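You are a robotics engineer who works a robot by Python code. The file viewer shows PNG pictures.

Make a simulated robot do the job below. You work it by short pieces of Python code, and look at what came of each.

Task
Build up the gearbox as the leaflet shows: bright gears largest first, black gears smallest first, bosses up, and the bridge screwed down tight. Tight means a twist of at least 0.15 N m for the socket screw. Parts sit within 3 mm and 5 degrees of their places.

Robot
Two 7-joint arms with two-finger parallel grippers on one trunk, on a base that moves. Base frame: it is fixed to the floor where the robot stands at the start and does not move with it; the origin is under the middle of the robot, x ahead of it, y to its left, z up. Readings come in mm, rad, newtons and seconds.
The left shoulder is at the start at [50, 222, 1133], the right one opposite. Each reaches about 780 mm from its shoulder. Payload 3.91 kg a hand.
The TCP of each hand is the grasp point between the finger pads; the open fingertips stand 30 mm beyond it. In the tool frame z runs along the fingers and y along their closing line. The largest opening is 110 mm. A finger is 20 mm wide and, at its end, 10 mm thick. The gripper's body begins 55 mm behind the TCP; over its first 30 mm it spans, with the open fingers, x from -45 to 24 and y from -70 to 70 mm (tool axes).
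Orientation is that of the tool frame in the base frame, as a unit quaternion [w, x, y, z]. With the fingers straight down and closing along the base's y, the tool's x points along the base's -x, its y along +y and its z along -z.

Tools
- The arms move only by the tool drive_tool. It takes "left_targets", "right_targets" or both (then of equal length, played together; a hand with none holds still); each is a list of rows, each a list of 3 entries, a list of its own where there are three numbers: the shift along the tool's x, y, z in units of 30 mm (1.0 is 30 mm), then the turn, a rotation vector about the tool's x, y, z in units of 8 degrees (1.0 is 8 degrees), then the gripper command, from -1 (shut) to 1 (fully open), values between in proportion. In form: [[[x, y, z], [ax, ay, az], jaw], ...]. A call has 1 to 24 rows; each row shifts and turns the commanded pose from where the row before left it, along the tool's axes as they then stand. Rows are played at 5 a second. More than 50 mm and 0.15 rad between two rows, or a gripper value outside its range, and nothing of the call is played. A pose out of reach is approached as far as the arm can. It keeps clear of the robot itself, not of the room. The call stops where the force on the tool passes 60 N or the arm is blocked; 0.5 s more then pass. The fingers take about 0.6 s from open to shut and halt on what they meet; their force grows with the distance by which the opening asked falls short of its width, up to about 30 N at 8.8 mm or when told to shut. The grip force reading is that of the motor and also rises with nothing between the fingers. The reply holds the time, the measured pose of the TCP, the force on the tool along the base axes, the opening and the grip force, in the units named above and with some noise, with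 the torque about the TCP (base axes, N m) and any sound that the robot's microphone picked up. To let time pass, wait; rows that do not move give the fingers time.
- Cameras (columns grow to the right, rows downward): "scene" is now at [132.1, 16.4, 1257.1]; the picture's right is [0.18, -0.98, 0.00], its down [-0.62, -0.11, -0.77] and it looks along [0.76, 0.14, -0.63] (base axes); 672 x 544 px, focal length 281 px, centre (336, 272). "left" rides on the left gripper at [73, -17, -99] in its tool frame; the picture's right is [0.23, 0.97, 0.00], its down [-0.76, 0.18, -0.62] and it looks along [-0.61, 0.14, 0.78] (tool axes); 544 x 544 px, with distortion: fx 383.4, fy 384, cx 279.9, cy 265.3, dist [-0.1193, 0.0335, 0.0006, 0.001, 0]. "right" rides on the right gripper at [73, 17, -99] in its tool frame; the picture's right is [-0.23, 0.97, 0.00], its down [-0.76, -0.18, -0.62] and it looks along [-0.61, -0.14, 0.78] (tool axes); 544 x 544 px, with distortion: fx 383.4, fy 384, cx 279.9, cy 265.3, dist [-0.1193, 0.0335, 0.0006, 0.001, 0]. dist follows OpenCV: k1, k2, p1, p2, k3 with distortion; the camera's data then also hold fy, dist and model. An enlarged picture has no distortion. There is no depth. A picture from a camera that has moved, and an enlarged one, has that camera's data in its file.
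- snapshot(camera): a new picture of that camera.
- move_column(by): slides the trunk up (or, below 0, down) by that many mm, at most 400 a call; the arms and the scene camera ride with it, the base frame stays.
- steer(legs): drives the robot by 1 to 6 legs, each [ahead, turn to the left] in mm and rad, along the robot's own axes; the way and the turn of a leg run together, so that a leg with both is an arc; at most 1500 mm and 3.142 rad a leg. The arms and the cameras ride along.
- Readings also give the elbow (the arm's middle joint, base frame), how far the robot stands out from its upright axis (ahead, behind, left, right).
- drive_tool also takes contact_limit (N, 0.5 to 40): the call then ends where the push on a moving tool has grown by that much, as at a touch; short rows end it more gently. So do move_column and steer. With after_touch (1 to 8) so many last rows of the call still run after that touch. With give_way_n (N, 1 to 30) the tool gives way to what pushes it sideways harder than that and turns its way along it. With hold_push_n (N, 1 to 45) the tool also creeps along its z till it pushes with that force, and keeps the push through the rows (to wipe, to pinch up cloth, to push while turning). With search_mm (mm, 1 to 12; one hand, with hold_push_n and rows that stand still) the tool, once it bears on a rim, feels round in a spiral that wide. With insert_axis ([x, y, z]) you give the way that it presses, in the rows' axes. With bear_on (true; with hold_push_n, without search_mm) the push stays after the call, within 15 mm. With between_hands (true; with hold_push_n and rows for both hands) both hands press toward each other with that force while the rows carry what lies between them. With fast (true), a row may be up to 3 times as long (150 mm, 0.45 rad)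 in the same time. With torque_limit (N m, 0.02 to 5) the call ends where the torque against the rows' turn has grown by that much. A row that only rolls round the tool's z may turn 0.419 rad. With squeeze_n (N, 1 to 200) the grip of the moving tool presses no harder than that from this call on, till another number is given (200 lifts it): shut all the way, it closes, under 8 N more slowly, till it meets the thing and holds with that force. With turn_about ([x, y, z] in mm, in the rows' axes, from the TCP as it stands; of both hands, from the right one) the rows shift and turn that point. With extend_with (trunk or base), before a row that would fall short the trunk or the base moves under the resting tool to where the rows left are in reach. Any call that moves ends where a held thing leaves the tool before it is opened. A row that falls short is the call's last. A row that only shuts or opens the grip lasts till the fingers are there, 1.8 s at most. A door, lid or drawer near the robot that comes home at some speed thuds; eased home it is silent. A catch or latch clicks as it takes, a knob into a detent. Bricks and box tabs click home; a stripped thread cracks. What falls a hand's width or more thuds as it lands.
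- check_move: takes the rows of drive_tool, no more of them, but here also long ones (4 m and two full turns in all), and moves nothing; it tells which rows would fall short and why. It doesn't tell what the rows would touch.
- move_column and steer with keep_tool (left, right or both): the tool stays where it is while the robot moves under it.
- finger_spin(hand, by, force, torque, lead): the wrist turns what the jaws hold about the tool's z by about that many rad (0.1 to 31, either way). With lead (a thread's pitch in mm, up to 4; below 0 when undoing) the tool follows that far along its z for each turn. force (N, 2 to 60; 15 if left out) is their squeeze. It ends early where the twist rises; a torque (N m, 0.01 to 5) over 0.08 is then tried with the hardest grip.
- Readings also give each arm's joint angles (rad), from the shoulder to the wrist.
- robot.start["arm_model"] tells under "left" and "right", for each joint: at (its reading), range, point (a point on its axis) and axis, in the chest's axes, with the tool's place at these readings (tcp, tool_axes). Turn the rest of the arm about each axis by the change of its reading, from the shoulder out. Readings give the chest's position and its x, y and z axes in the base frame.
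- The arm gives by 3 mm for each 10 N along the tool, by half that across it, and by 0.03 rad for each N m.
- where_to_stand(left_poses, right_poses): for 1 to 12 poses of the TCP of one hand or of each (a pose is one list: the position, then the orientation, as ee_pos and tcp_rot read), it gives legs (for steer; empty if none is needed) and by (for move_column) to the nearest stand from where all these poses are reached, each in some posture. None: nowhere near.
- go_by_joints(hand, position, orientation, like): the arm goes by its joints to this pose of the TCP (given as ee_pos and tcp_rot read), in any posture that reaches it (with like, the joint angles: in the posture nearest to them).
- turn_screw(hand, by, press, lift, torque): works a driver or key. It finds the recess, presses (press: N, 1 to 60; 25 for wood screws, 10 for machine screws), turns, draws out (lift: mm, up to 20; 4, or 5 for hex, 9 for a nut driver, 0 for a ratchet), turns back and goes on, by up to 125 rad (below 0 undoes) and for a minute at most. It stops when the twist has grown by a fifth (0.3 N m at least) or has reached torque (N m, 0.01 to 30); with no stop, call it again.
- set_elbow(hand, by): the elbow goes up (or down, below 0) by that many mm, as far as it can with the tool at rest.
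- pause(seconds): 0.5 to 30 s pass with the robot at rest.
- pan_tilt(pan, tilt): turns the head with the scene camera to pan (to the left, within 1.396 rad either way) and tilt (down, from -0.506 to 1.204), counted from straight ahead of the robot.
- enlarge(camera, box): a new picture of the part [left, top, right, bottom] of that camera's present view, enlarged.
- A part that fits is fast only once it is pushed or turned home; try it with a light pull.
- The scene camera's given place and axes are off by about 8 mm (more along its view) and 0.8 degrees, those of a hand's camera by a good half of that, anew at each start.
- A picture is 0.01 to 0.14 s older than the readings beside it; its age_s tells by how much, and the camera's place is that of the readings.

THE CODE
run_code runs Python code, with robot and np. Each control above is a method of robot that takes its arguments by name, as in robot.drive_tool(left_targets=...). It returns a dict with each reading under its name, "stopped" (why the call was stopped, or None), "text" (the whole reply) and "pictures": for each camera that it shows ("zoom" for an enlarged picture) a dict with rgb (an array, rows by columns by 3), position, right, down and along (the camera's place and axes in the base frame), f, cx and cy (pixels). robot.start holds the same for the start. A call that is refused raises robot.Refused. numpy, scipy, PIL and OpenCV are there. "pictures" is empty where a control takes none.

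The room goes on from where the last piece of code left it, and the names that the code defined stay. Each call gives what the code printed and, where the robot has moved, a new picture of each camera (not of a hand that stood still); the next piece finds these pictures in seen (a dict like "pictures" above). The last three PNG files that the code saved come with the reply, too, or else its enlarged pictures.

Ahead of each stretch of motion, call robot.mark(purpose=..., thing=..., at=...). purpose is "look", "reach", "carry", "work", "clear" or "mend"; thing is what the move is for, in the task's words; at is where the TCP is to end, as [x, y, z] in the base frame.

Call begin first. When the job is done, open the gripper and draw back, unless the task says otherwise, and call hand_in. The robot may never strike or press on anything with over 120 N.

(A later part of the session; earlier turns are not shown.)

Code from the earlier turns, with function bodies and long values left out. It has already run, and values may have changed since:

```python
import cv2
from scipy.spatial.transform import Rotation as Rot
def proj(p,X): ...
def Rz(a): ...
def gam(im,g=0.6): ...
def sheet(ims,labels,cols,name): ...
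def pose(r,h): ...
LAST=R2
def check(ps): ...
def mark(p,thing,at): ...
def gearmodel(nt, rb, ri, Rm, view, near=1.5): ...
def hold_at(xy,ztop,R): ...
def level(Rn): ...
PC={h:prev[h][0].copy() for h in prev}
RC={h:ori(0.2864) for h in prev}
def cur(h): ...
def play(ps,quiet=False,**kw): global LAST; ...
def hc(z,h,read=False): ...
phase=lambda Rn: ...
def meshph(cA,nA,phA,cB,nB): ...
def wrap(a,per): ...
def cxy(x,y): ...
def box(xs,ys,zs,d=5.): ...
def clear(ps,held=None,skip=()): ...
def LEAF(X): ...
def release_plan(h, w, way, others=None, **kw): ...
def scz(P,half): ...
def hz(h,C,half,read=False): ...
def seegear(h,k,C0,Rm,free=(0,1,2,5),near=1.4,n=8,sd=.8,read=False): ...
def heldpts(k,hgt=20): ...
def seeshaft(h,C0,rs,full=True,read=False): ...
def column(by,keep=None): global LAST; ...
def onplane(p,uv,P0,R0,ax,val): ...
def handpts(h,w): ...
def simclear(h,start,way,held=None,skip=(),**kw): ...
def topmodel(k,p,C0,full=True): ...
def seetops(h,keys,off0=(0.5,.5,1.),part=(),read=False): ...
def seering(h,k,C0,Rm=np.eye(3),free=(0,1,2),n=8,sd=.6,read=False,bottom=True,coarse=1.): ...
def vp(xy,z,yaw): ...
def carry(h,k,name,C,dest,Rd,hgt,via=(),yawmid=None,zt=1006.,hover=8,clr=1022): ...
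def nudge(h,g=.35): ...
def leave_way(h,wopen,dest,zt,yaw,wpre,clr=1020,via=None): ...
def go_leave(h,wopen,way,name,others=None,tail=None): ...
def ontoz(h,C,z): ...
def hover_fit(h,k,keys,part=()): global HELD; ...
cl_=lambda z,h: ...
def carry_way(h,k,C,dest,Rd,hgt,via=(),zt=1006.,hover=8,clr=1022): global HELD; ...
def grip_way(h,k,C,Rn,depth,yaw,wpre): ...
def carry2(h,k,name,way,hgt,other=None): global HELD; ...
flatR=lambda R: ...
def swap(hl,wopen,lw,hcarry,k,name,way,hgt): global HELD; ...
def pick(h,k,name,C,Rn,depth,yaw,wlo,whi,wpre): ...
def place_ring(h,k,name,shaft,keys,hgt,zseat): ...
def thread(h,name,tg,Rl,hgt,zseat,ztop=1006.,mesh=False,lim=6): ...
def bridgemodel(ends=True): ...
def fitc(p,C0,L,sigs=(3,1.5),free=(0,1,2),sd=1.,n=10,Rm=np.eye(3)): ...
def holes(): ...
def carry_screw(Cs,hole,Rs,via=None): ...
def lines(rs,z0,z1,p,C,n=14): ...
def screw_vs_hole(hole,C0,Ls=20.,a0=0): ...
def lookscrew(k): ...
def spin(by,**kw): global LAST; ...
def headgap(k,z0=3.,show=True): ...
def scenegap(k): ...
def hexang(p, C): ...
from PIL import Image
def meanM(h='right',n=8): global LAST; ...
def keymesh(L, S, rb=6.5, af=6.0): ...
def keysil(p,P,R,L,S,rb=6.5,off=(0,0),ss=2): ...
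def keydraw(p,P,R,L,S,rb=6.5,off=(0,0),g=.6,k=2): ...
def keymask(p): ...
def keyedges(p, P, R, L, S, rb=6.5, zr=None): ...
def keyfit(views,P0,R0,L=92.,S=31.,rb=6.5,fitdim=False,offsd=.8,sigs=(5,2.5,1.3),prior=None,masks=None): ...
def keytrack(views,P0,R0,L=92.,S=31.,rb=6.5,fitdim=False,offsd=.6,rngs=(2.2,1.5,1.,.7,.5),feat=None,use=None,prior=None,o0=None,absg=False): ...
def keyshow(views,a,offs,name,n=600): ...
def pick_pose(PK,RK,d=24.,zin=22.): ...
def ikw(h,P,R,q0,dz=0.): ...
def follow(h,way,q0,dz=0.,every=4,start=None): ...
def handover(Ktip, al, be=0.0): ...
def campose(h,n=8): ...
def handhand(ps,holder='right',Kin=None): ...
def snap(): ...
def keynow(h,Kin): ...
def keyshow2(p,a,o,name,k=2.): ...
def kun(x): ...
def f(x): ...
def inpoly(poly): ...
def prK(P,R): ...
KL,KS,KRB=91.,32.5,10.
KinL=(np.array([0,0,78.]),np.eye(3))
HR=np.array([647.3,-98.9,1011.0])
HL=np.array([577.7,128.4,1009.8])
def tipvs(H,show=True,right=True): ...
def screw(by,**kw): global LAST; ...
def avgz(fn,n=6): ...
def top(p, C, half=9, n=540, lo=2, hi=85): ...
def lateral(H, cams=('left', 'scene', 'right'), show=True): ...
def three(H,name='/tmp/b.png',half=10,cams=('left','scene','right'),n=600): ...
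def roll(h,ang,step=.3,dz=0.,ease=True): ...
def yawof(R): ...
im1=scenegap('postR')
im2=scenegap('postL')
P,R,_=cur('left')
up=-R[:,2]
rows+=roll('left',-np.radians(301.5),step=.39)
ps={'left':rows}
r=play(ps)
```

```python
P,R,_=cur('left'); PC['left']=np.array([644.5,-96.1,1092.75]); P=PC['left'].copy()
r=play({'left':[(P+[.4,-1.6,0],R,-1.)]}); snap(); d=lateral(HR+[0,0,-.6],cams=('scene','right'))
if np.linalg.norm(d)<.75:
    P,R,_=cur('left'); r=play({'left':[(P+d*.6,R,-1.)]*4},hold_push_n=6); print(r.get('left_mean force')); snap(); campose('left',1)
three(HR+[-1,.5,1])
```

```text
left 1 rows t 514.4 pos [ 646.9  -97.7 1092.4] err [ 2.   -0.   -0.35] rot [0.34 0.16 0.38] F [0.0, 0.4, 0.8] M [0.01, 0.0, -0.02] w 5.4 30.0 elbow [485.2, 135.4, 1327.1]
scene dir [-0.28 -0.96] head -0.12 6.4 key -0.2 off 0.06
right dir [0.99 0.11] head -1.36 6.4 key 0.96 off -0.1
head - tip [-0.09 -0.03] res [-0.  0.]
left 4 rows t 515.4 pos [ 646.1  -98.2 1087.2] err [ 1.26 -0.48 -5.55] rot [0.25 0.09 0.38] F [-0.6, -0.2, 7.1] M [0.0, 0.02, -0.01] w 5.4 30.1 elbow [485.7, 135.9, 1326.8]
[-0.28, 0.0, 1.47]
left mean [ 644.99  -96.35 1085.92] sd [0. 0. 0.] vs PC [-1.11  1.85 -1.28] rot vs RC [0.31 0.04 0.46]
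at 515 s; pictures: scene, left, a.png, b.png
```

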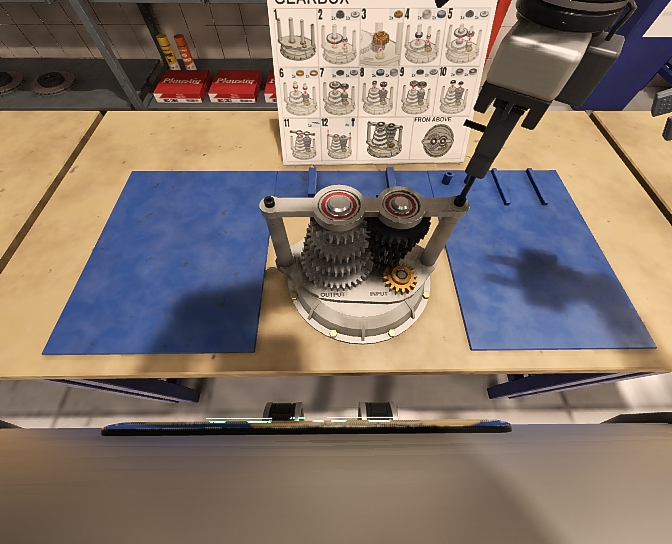

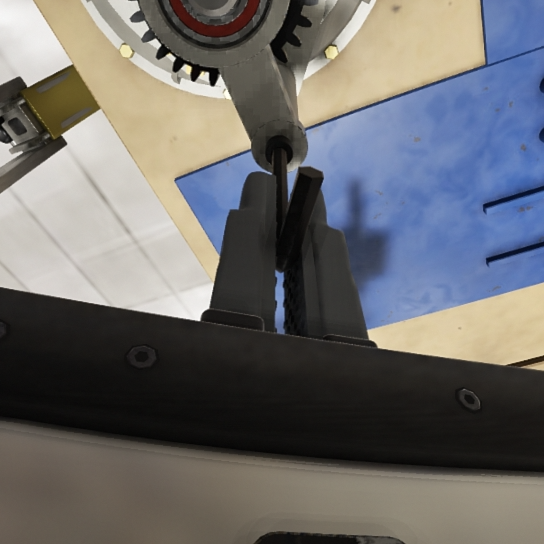

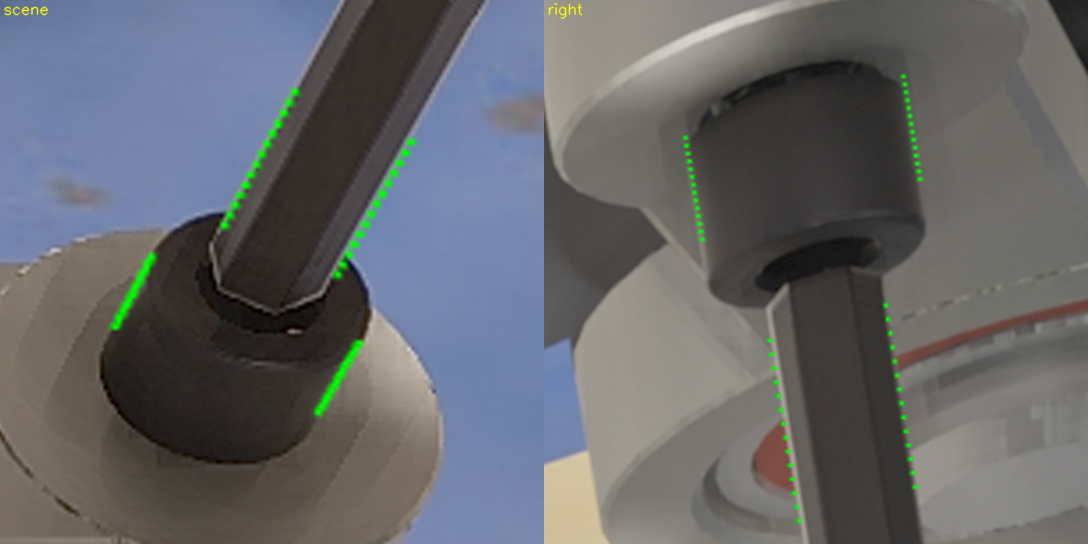

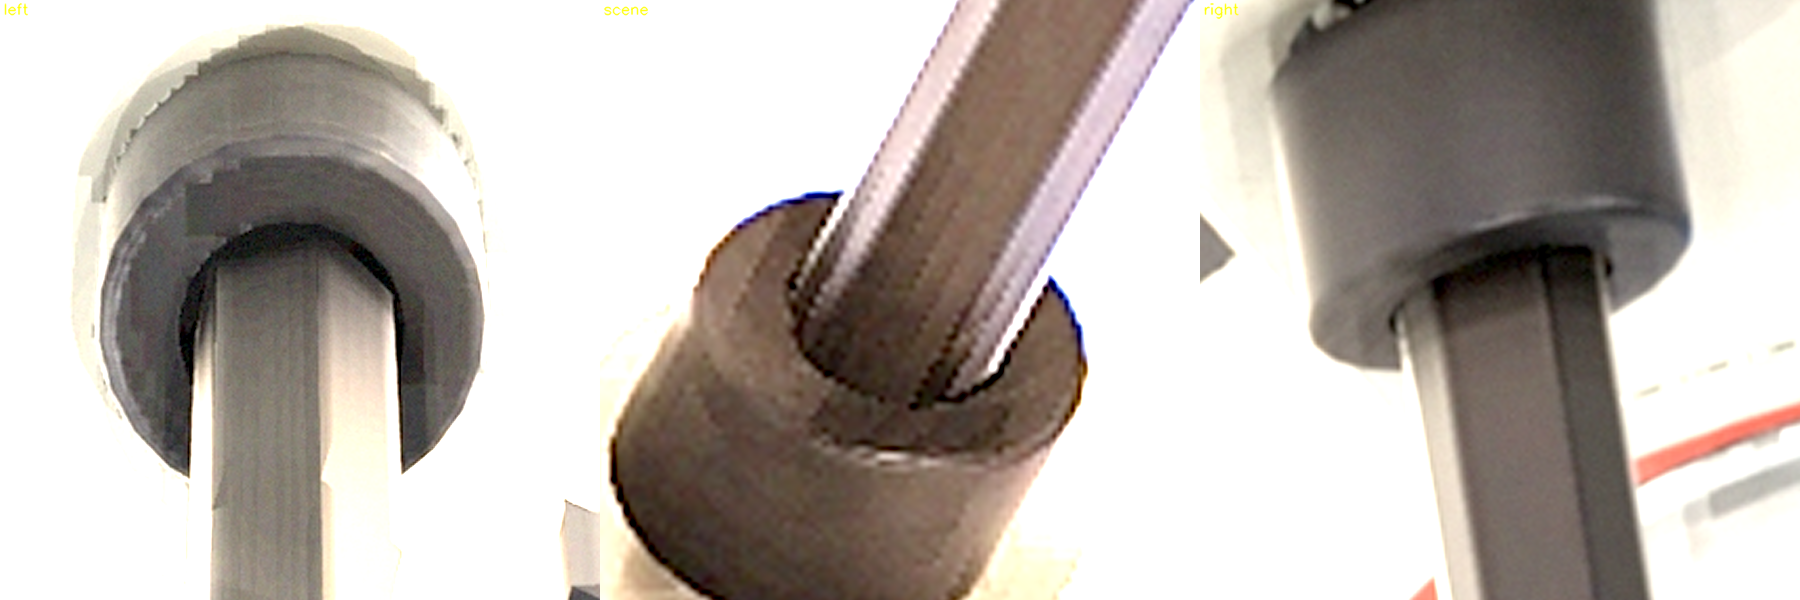

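```python
PC['left']=np.array([645.4,-97.4,1086.3]); P,R,j=cur('left'); y0=yawof(R)
steps=[.15]+[.32]*6+[.25,.15]+[.09]*15; A_=np.cumsum(steps); print(np.degrees(A_[[8,-1]]))
r=play({'left':[(P,R@Rz(a),-1.) for a in A_]},hold_push_n=5,torque_limit=.22); y1=yawof(pose(r,'left')[1]); print('turned',(y0-y1)%360,r['left_joint angles'])
snap(); three(HR+[-1,.5,-2],half=12)
```

```text
[141.52 218.87]
left 24 rows t 520.7 pos [ 645.2  -98.2 1085.2] err [-0.2 -0.8 -1.1] rot [ 0.22 -0.11  0.27] F [-0.1, 0.6, 4.7] M [0.05, -0.06, -0.02] w 5.4 29.8 elbow [527.2, 161.9, 1246.6]
turned 218.60243541942125 [1.878, -0.284, -1.52, 1.19, -1.283, 1.642, -1.351]
at 521 s; pictures: scene, left, b.png
```

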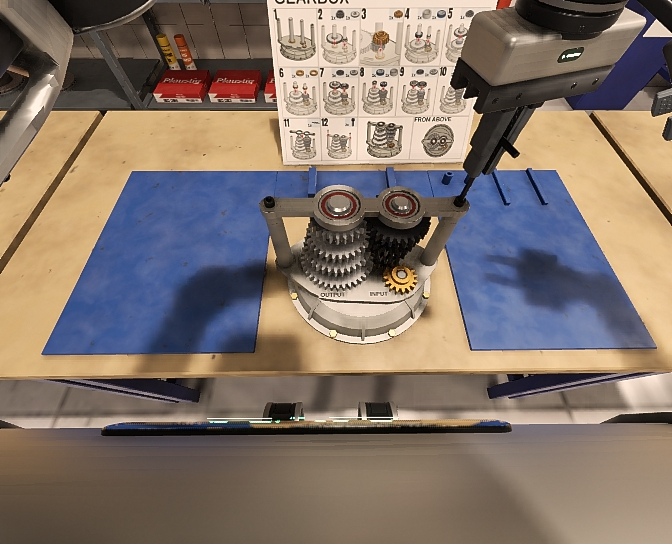

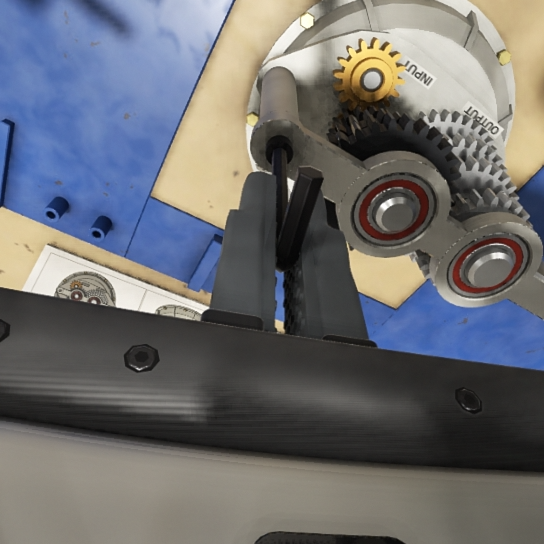

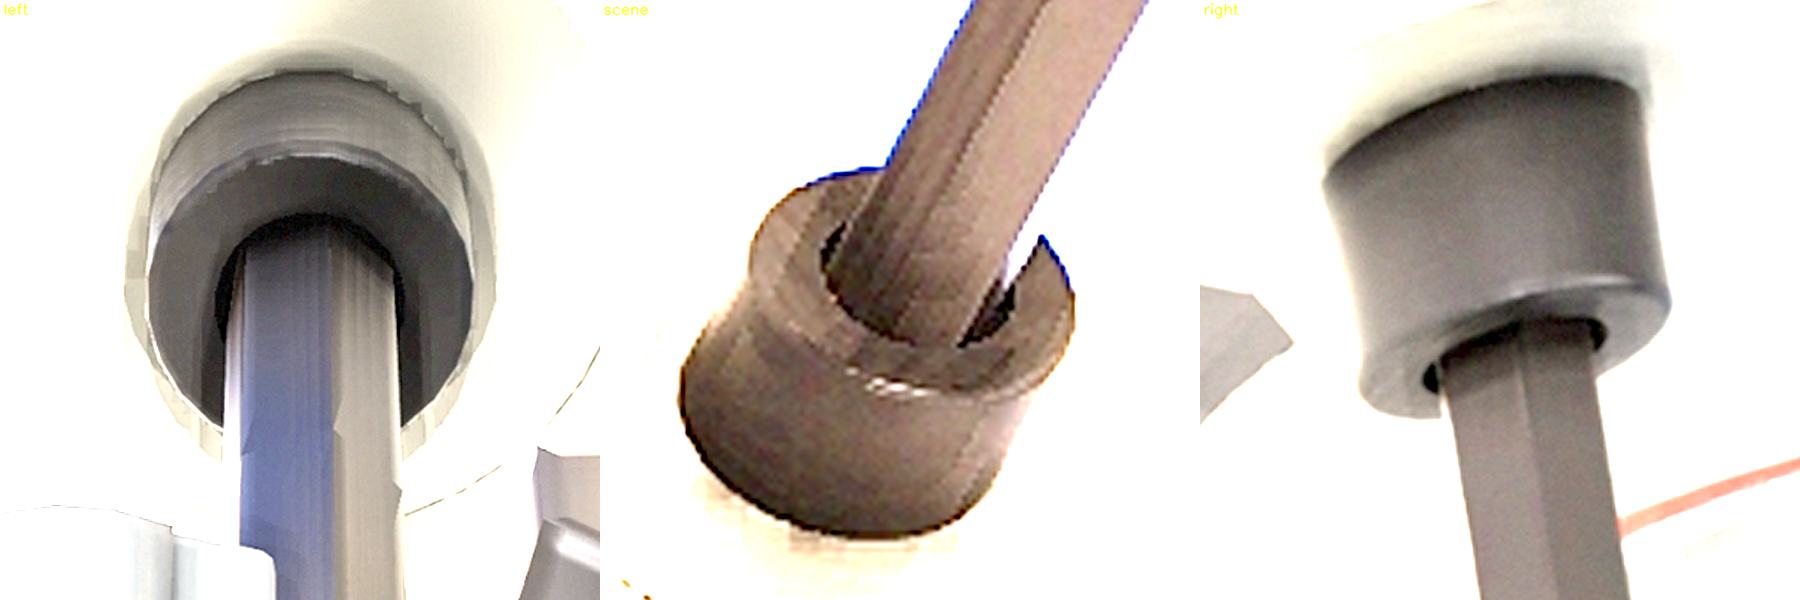

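```python
P,R,j=cur('left'); y0=yawof(R); print([l for l in LAST['text'].split('\n') if 'allow' in l])
A_=np.cumsum([.064]*24)
r=play({'left':[(P,R@Rz(a),-1.) for a in A_]},hold_push_n=5,torque_limit=.25); y1=yawof(pose(r,'left')[1]); print('turned',(y0-y1)%360,y1,r['left_joint angles'])
snap(); three(HR+[-1,.5,-2],half=12)
```

```text
["left joints allow a turn about the tool's z of: [1.571, -4.189]"]
left 24 rows t 525.9 pos [ 645.1  -98.2 1084.9] err [-0.1  0.  -0.3] rot [0.25 0.02 0.4 ] F [1.0, -0.3, 4.5] M [0.03, -0.04, 0.02] w 5.4 29.7 elbow [531.5, 163.7, 1234.0]
turned 87.60096504759662 -54.51367704176672 [1.806, -0.29, -1.436, 1.192, -1.384, 1.71, -2.868]
at 526 s; pictures: scene, left, b.png
```

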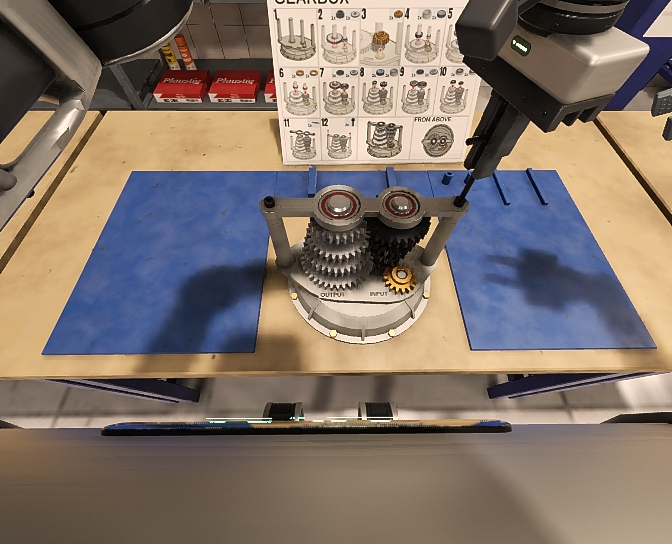

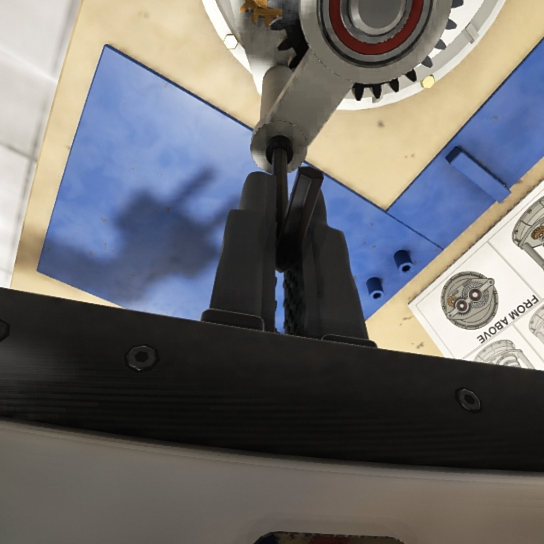

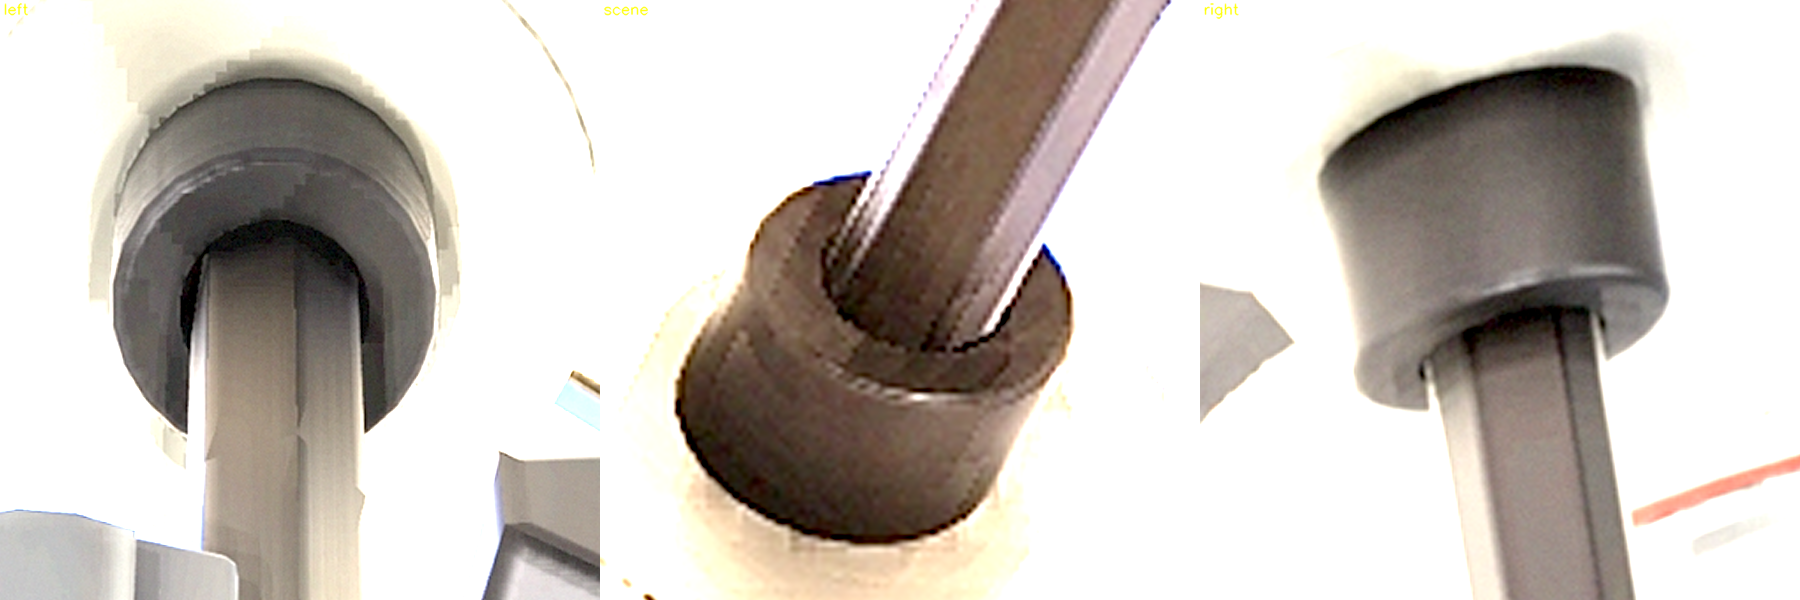

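```python
im1=scenegap('postR'); im2=scenegap('postL')
pr=avgz(lambda:hz('right',HR+[0,0,-7],12),4); pc=avgz(lambda:scz(HR+[0,0,-7],20),4)
Image.fromarray(cv2.resize(gam(pr['rgb'],.6),None,fx=2,fy=2,interpolation=cv2.INTER_CUBIC)).save('/tmp/a.png')
```

```text
postR end off [-0.47 -0.19  0.  ] head [0.09 0.31 7.97] gap -0.03
postL end off [ 0.16 -0.07  0.  ] head [-0.21  0.31  7.67] gap -0.33
at 526 s; pictures: a.png
```

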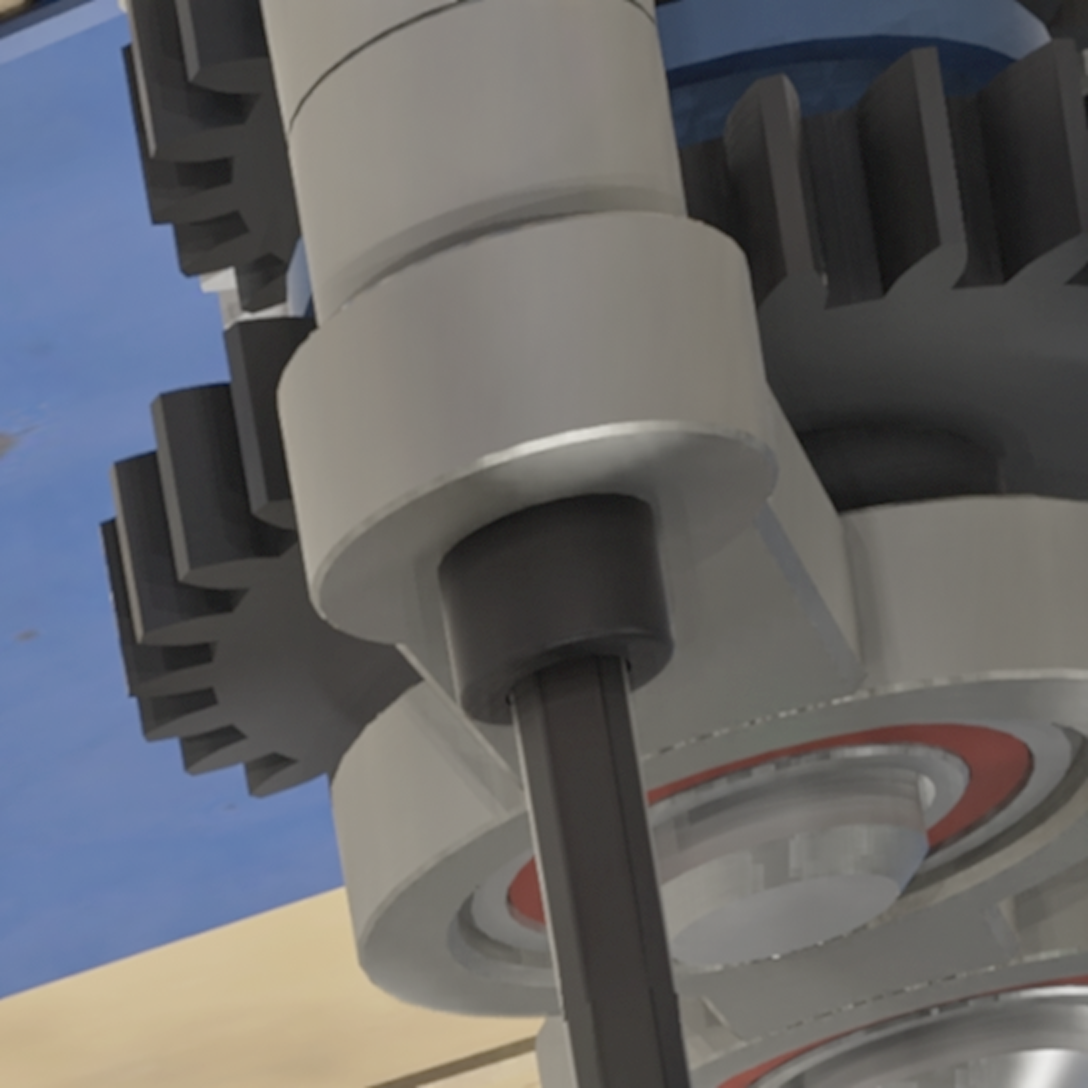

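```python
def reseat(H,back,cams=('scene','right'),pre=np.zeros(3)):
    P,R,_=cur('left'); up=-R[:,2]
    rows=[(P+up*4,R,-1.),(P+up*8,R,-1.)]; PC['left']=P+up*8+pre; rows+=roll('left',-np.radians(back+1.5),step=.39); PC['left']=P
    r=play({'left':rows}); snap(); Pm,_=campose('left',1); PC['left']=(Pm+pose(r,'left')[0])/2
    return seat(H,cams)
def seat(H,cams=('scene','right')):
    d=lateral(H,cams=cams)
    if np.linalg.norm(d)>3: print('far off'); return
    if np.linalg.norm(d)>.4:
        P,R,_=cur('left'); play({'left':[(P+d*1.05,R,-1.)]}); snap(); d=lateral(H,cams=cams)
    if np.linalg.norm(d)<.75:
        P,R,_=cur('left'); z0=P[2]; r=play({'left':[(P+d*.7,R,-1.)]*4},hold_push_n=6); snap(); Pm,_=campose('left',1); PC['left']=(Pm+pose(r,'left')[0])/2; print('sank',z0-PC['left'][2])
reseat(HR+[0,0,-1.5],180,pre=np.array([.3,-.5,0]))
three(HR+[-1,.5,0])
```

```text
left 12 rows t 528.9 pos [ 646.1  -99.9 1090.4] err [ 0.71 -1.26 -2.5 ] rot [0.36 0.22 0.34] F [0.2, 0.4, -0.8] M [0.03, 0.0, -0.03] w 5.4 30.4 elbow [516.5, 159.9, 1275.3]
left mean [ 645.85  -99.   1090.65] sd [0. 0. 0.] vs PC [ 0.46 -0.35 -2.25] rot vs RC [0.54 0.1  0.2 ]
scene dir [-0.28 -0.96] head 0.0 6.5 key -0.68 off -0.72
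right dir [0.99 0.11] head -1.32 6.4 key 0.6 off -0.57
head - tip [-0.68  0.95] res [-0.  0.]
left 1 rows t 529.6 pos [ 645.5  -98.5 1091.8] err [ 0.24 -0.05  1.27] rot [0.36 0.22 0.34] F [0.0, -0.2, -0.2] M [-0.03, -0.03, -0.01] w 5.4 29.8 elbow [513.0, 161.3, 1274.0]
scene dir [-0.28 -0.96] head 0.04 6.5 key -0.76 off 0.16
right dir [0.99 0.11] head -1.32 6.4 key 1.04 off -0.41
head - tip [-0.41 -0.04] res [-0.  0.]
left 4 rows t 530.7 pos [ 645.9  -98.2 1085.6] err [ 0.92  0.28 -4.93] rot [ 0.36 -0.04  0.34] F [-0.1, 0.2, 7.3] M [0.03, 0.0, -0.06] w 5.4 29.6 elbow [516.7, 159.6, 1273.8]
left mean [ 644.59  -98.72 1084.92] sd [0. 0. 0.] vs PC [-1.31 -0.52 -0.68] rot vs RC [0.39 0.01 0.35]
sank 5.264984361772349
at 531 s; pictures: scene, left, a.png, b.png
```

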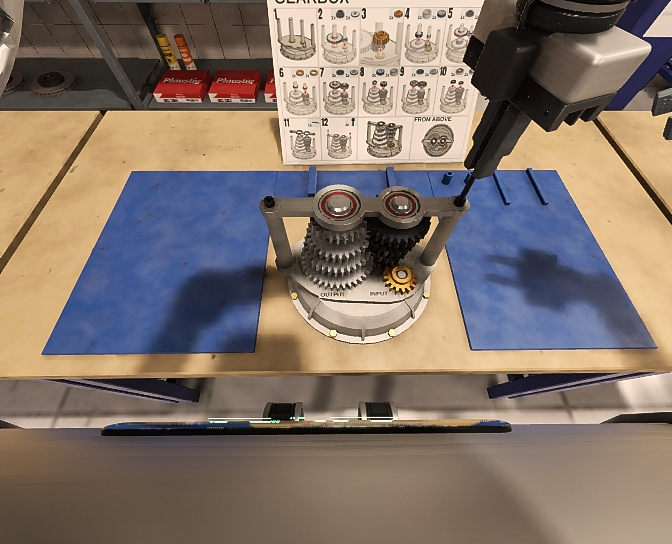

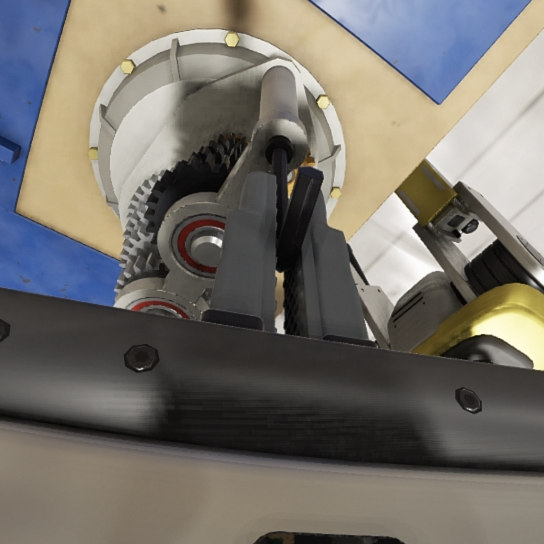

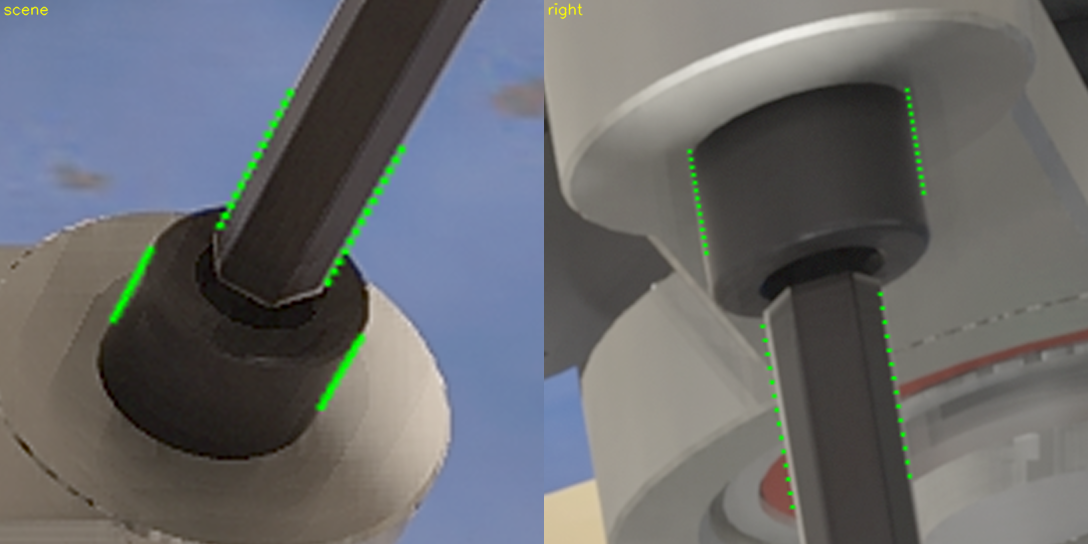

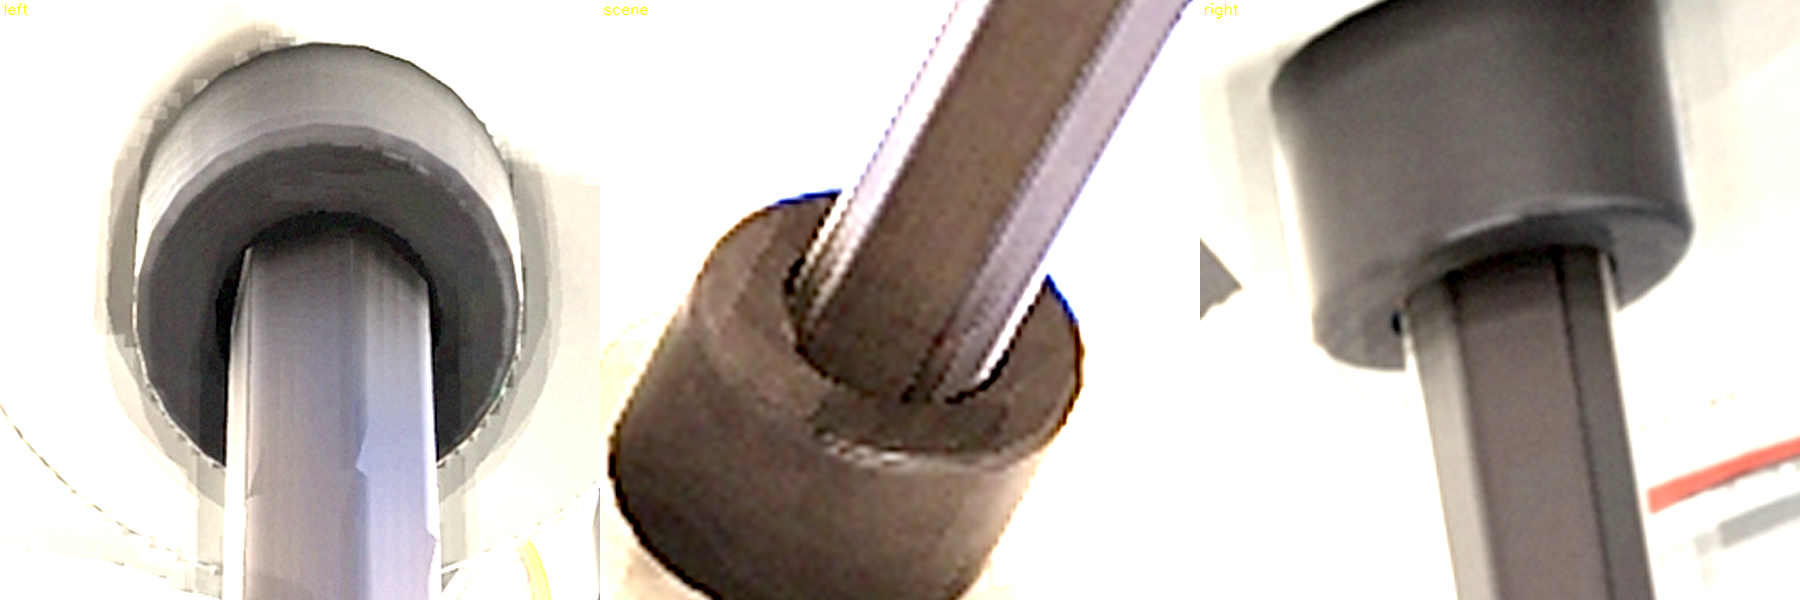

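```python
P,R,j=cur('left'); y0=yawof(pose(LAST,'left')[1])
A_=np.cumsum([.07]*24)
r=play({'left':[(P,R@Rz(a),-1.) for a in A_]},hold_push_n=6,torque_limit=.25); y1=yawof(pose(r,'left')[1]); print('turned',(y0-y1)%360,y1,r['left_joint angles'])
snap(); three(HR+[-1,.5,-2],half=12)
```

```text
left 24 rows t 538.0 pos [ 645.8  -97.8 1085.5] err [0.56 0.66 0.24] rot [ 0.27  0.58 19.47] F [0.3, 0.3, -0.7] M [-0.01, -0.02, 0.06] w 5.4 30.0 elbow [525.1, 163.8, 1248.5]
STOPPED stopped in row 20 (left hand): the torque grew by the amount asked; the commanded pose is now the measured one
['stopped in row 20 (left hand): the torque grew by the amount asked; the commanded pose is now the measured one']
turned 77.12197611244058 49.79910131390744 [1.885, -0.284, -1.527, 1.187, -1.269, 1.639, -1.068]
at 538 s; pictures: scene, left, b.png
```

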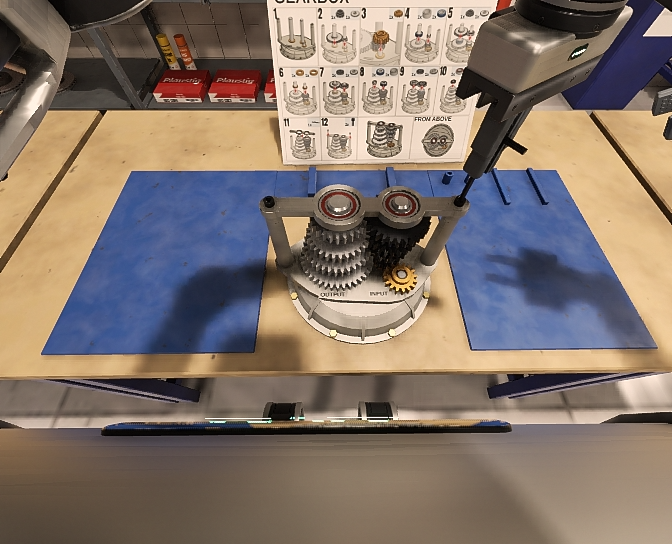

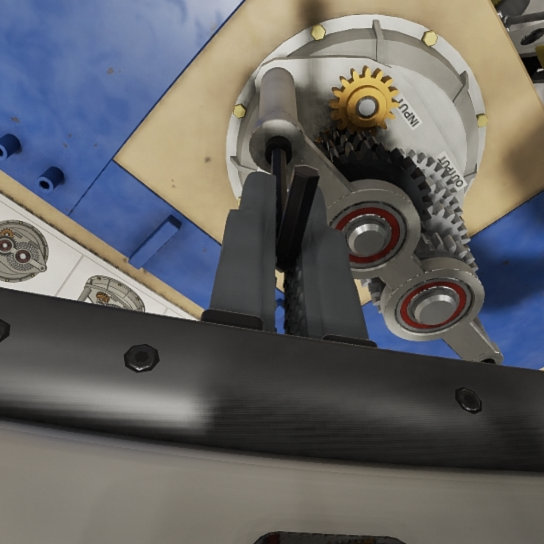

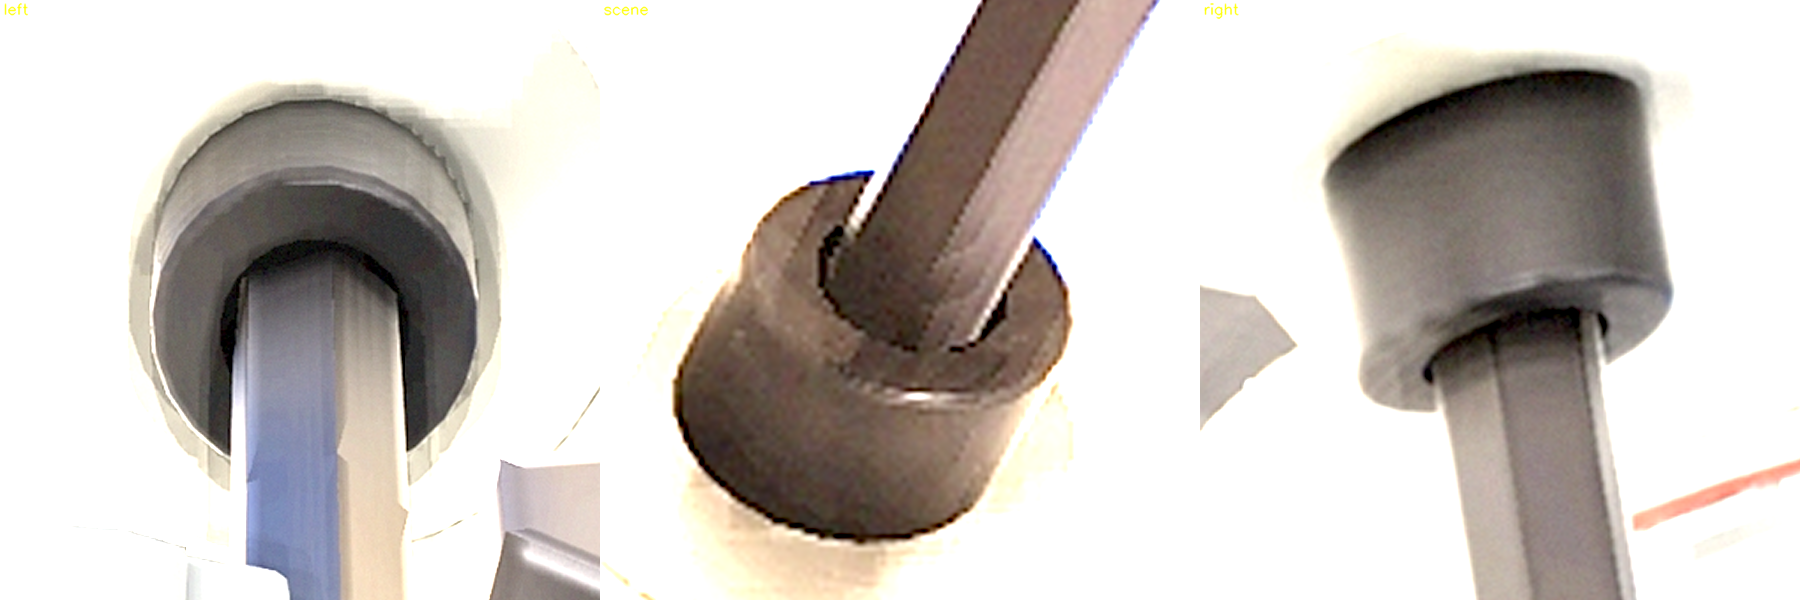

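```python
RC['left']=pose(LAST,'left')[1]; P,R,j=cur('left'); y0=yawof(R)
A_=np.radians([1.2,2.4,3.6,4.8,6,6])
r=play({'left':[(P,R@Rz(a),-1.) for a in A_]},hold_push_n=5,torque_limit=.33); y1=yawof(pose(r,'left')[1]); print('turned',(y0-y1)%360,y1)
meanM('left',3)
snap(); three(HR+[-1,.5,-2],half=12)
```

```text
left 6 rows t 540.1 pos [ 645.9  -98.  1085.5] err [ 0.1 -0.2  0. ] rot [0.02 0.01 0.61] F [0.6, -0.7, 4.0] M [0.05, 0.06, 0.26] w 5.5 29.6 elbow [528.6, 162.8, 1250.3]
turned 5.387173338867171 44.41192797504027
t 541.7 Mz [0.24 0.24 0.21] M [0.02 0.05 0.23] sd [0.02 0.01 0.01] F [ 0.25 -0.42  4.7 ]
at 542 s; pictures: scene, left, b.png
```

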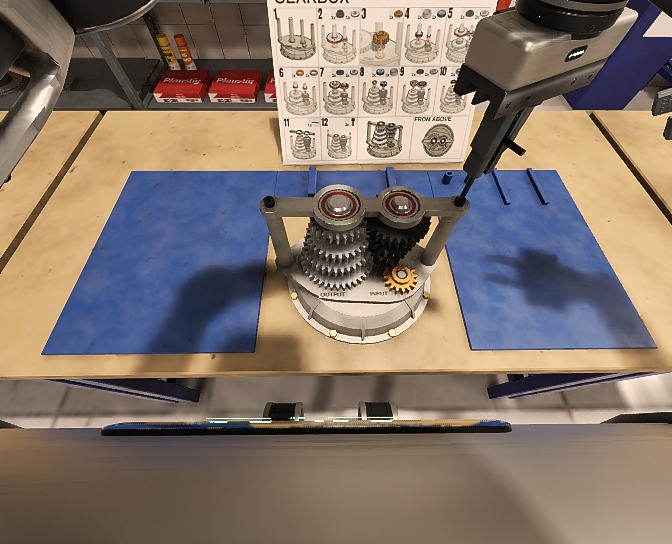

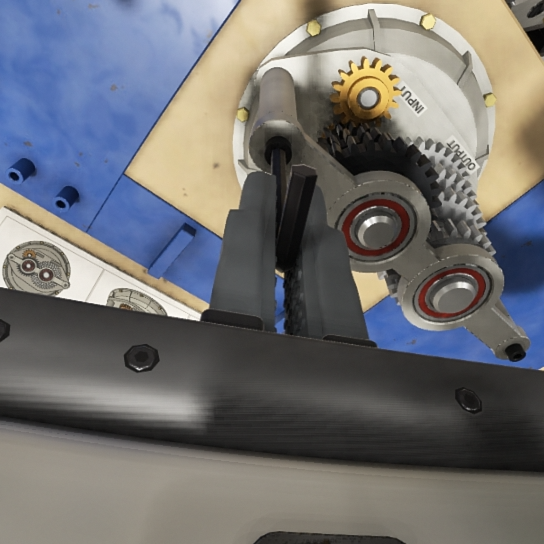

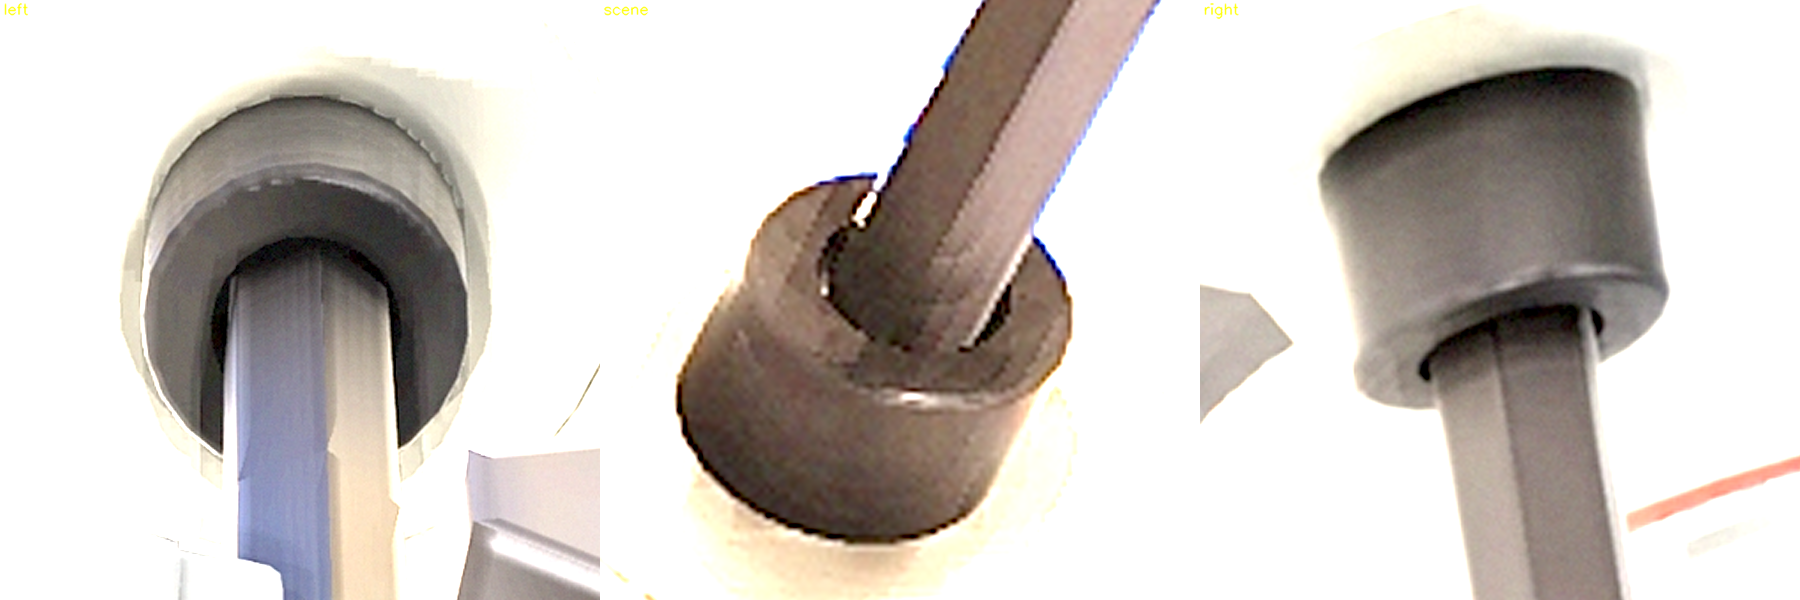

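```python
P,R,j=cur('left'); y0=yawof(pose(LAST,'left')[1])
A_=np.radians([2,4,6,8,10,12,12])
r=play({'left':[(P,R@Rz(a),-1.) for a in A_]},hold_push_n=5,torque_limit=.16); y1=yawof(pose(r,'left')[1]); print('turned',(y0-y1)%360,y1)
meanM('left',2)
snap(); three(HR+[-1,.5,-2],half=12)
pc=avgz(lambda:scz(HL,14),4); h_=hexang(pc,HL); print(h_[:3])
sheet([top(pc,h_[0]),cv2.resize(h_[3][212:332,276:396],(540,540),interpolation=cv2.INTER_CUBIC)],['top','fit'],2,'/tmp/a.png')
```

```text
left 7 rows t 544.9 pos [ 646.2  -98.  1085.4] err [ 0.3  0.  -0.1] rot [0.09 0.39 0.5 ] F [-1.9, -0.5, 3.8] M [0.07, 0.15, 0.33] w 5.9 30.4 elbow [527.5, 163.8, 1242.4]
turned 12.003318712294245 32.30242068935774
t 546.0 Mz [0.24 0.22] M [0.12 0.16 0.23] sd [0.   0.01 0.01] F [-0.21  0.02  4.12]
(array([ 577.5 ,  128.43, 1009.8 ]), np.float64(42.00970163081182), np.float64(0.6257758492766762))
at 546 s; pictures: scene, left, b.png, a.png
```

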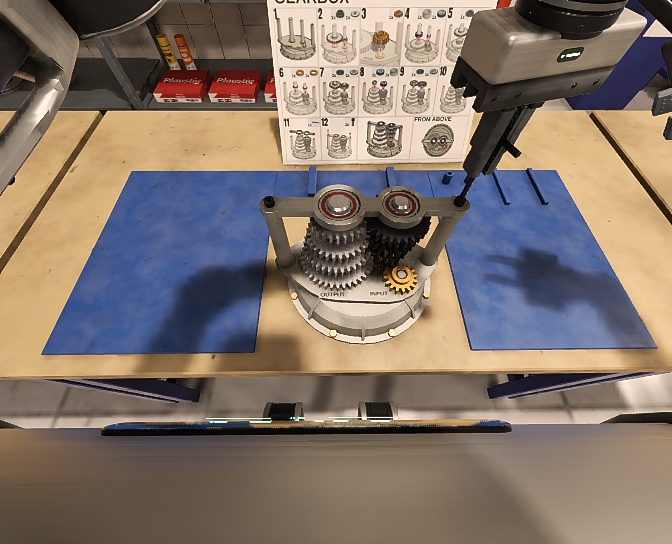

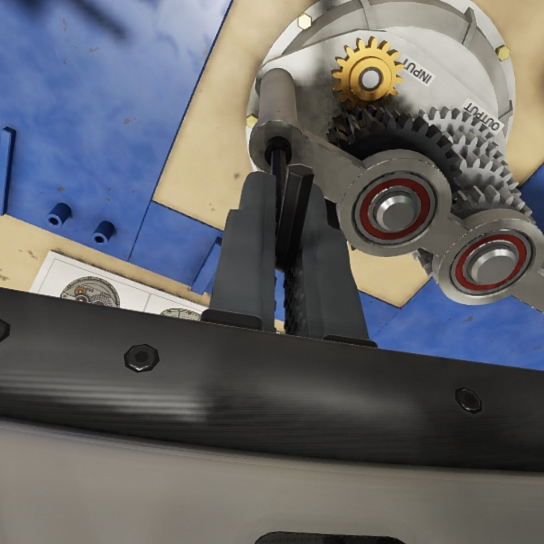

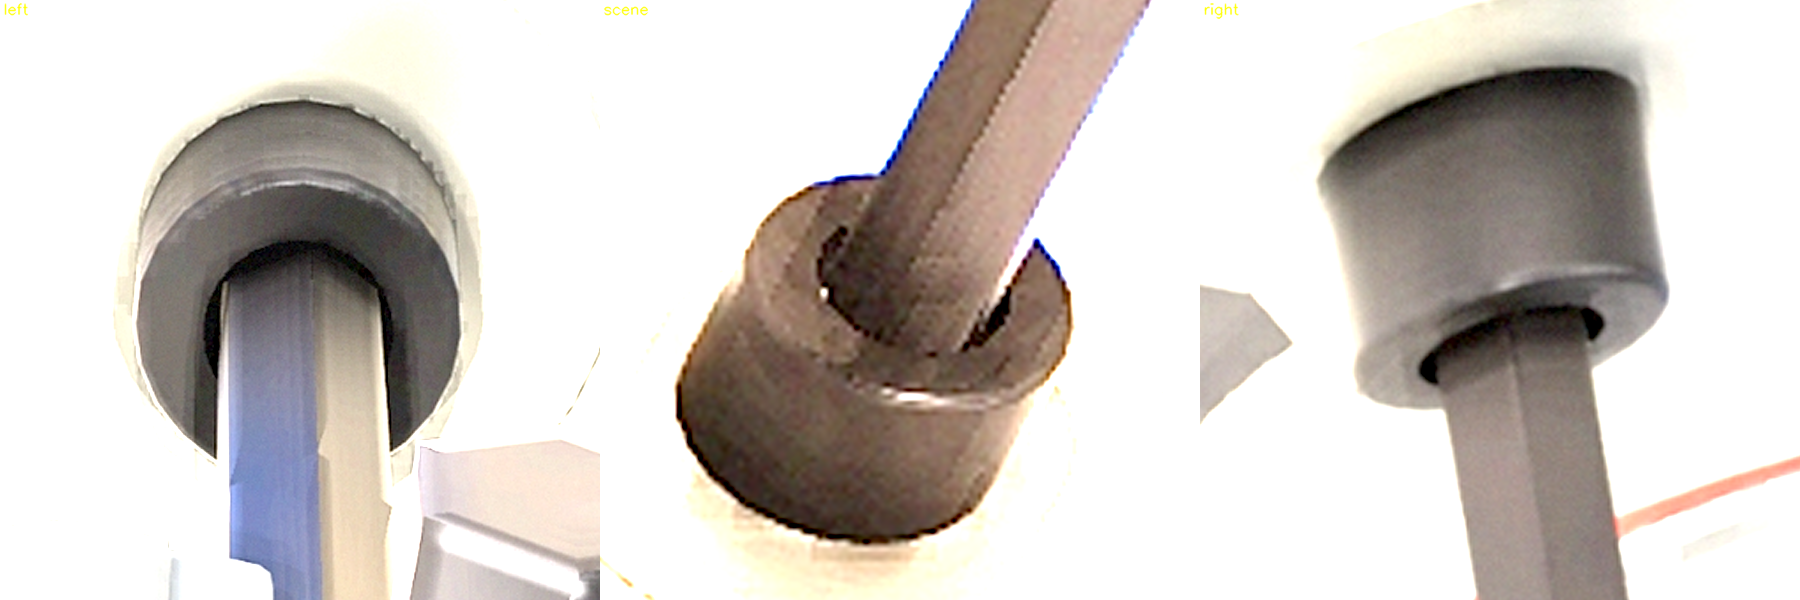

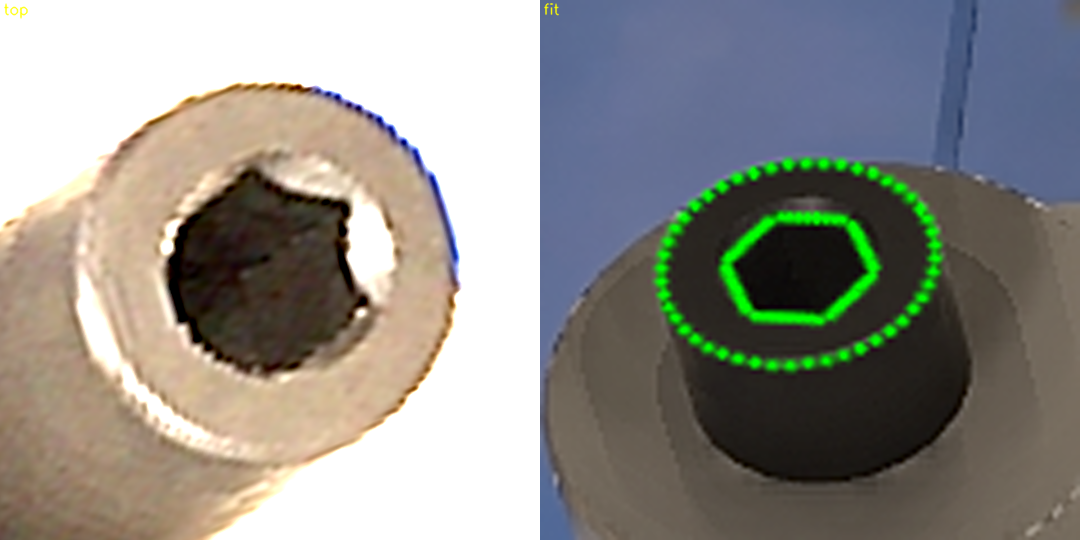

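```python
P,R,j=cur('left')
r=play({'left':[(P+[0,0,z],R@Rz(-np.radians(a)),-1.) for a,z in ((2.7,.5),(5.4,1.2))]})
snap()
def shortang():
    Pk,Rk=keynow('left',KinL); p=hz('left',Pk+Rk@[22,0,-KL],16)
    a,offs=keytrack([p],Pk,Rk,KL,KS,KRB,offsd=.05,rngs=(1.5,1.,.5),use=[lambda A:np.linalg.norm(A-proj(p,Pk+Rk@[27,0,-KL])[0],axis=1)<170],absg=True,feat=lambda rgb:np.log(rgb.astype(np.float32).mean(2)+10),
        prior=lambda P_,R_:np.r_[Rk.T@(P_-Pk)*[3,10,3],(Rk.T@R_[:,2])[:2]*500])
    keyshow2(p,a,offs[0],'/tmp/b.png',1.3); print('key twist in fingers',np.degrees(Rot.from_matrix(Rk.T@a[1]).as_rotvec()),Rk.T@(a[0]-Pk)); return a
a=shortang()
```

```text
left 2 rows t 546.9 pos [ 645.8  -98.  1085.4] err [-0.4  0.  -1.2] rot [ 0.01 -0.24 -0.26] F [0.2, -0.6, 3.0] M [-0.01, -0.01, 0.03] w 5.4 30.2 elbow [527.9, 164.9, 1245.8]
n [47] cost 13.7 offs [-0. -0.]
key twist in fingers [-0.   -0.   -1.38] [-0.47 -0.14  0.21]
at 547 s; pictures: scene, left, b.png
```

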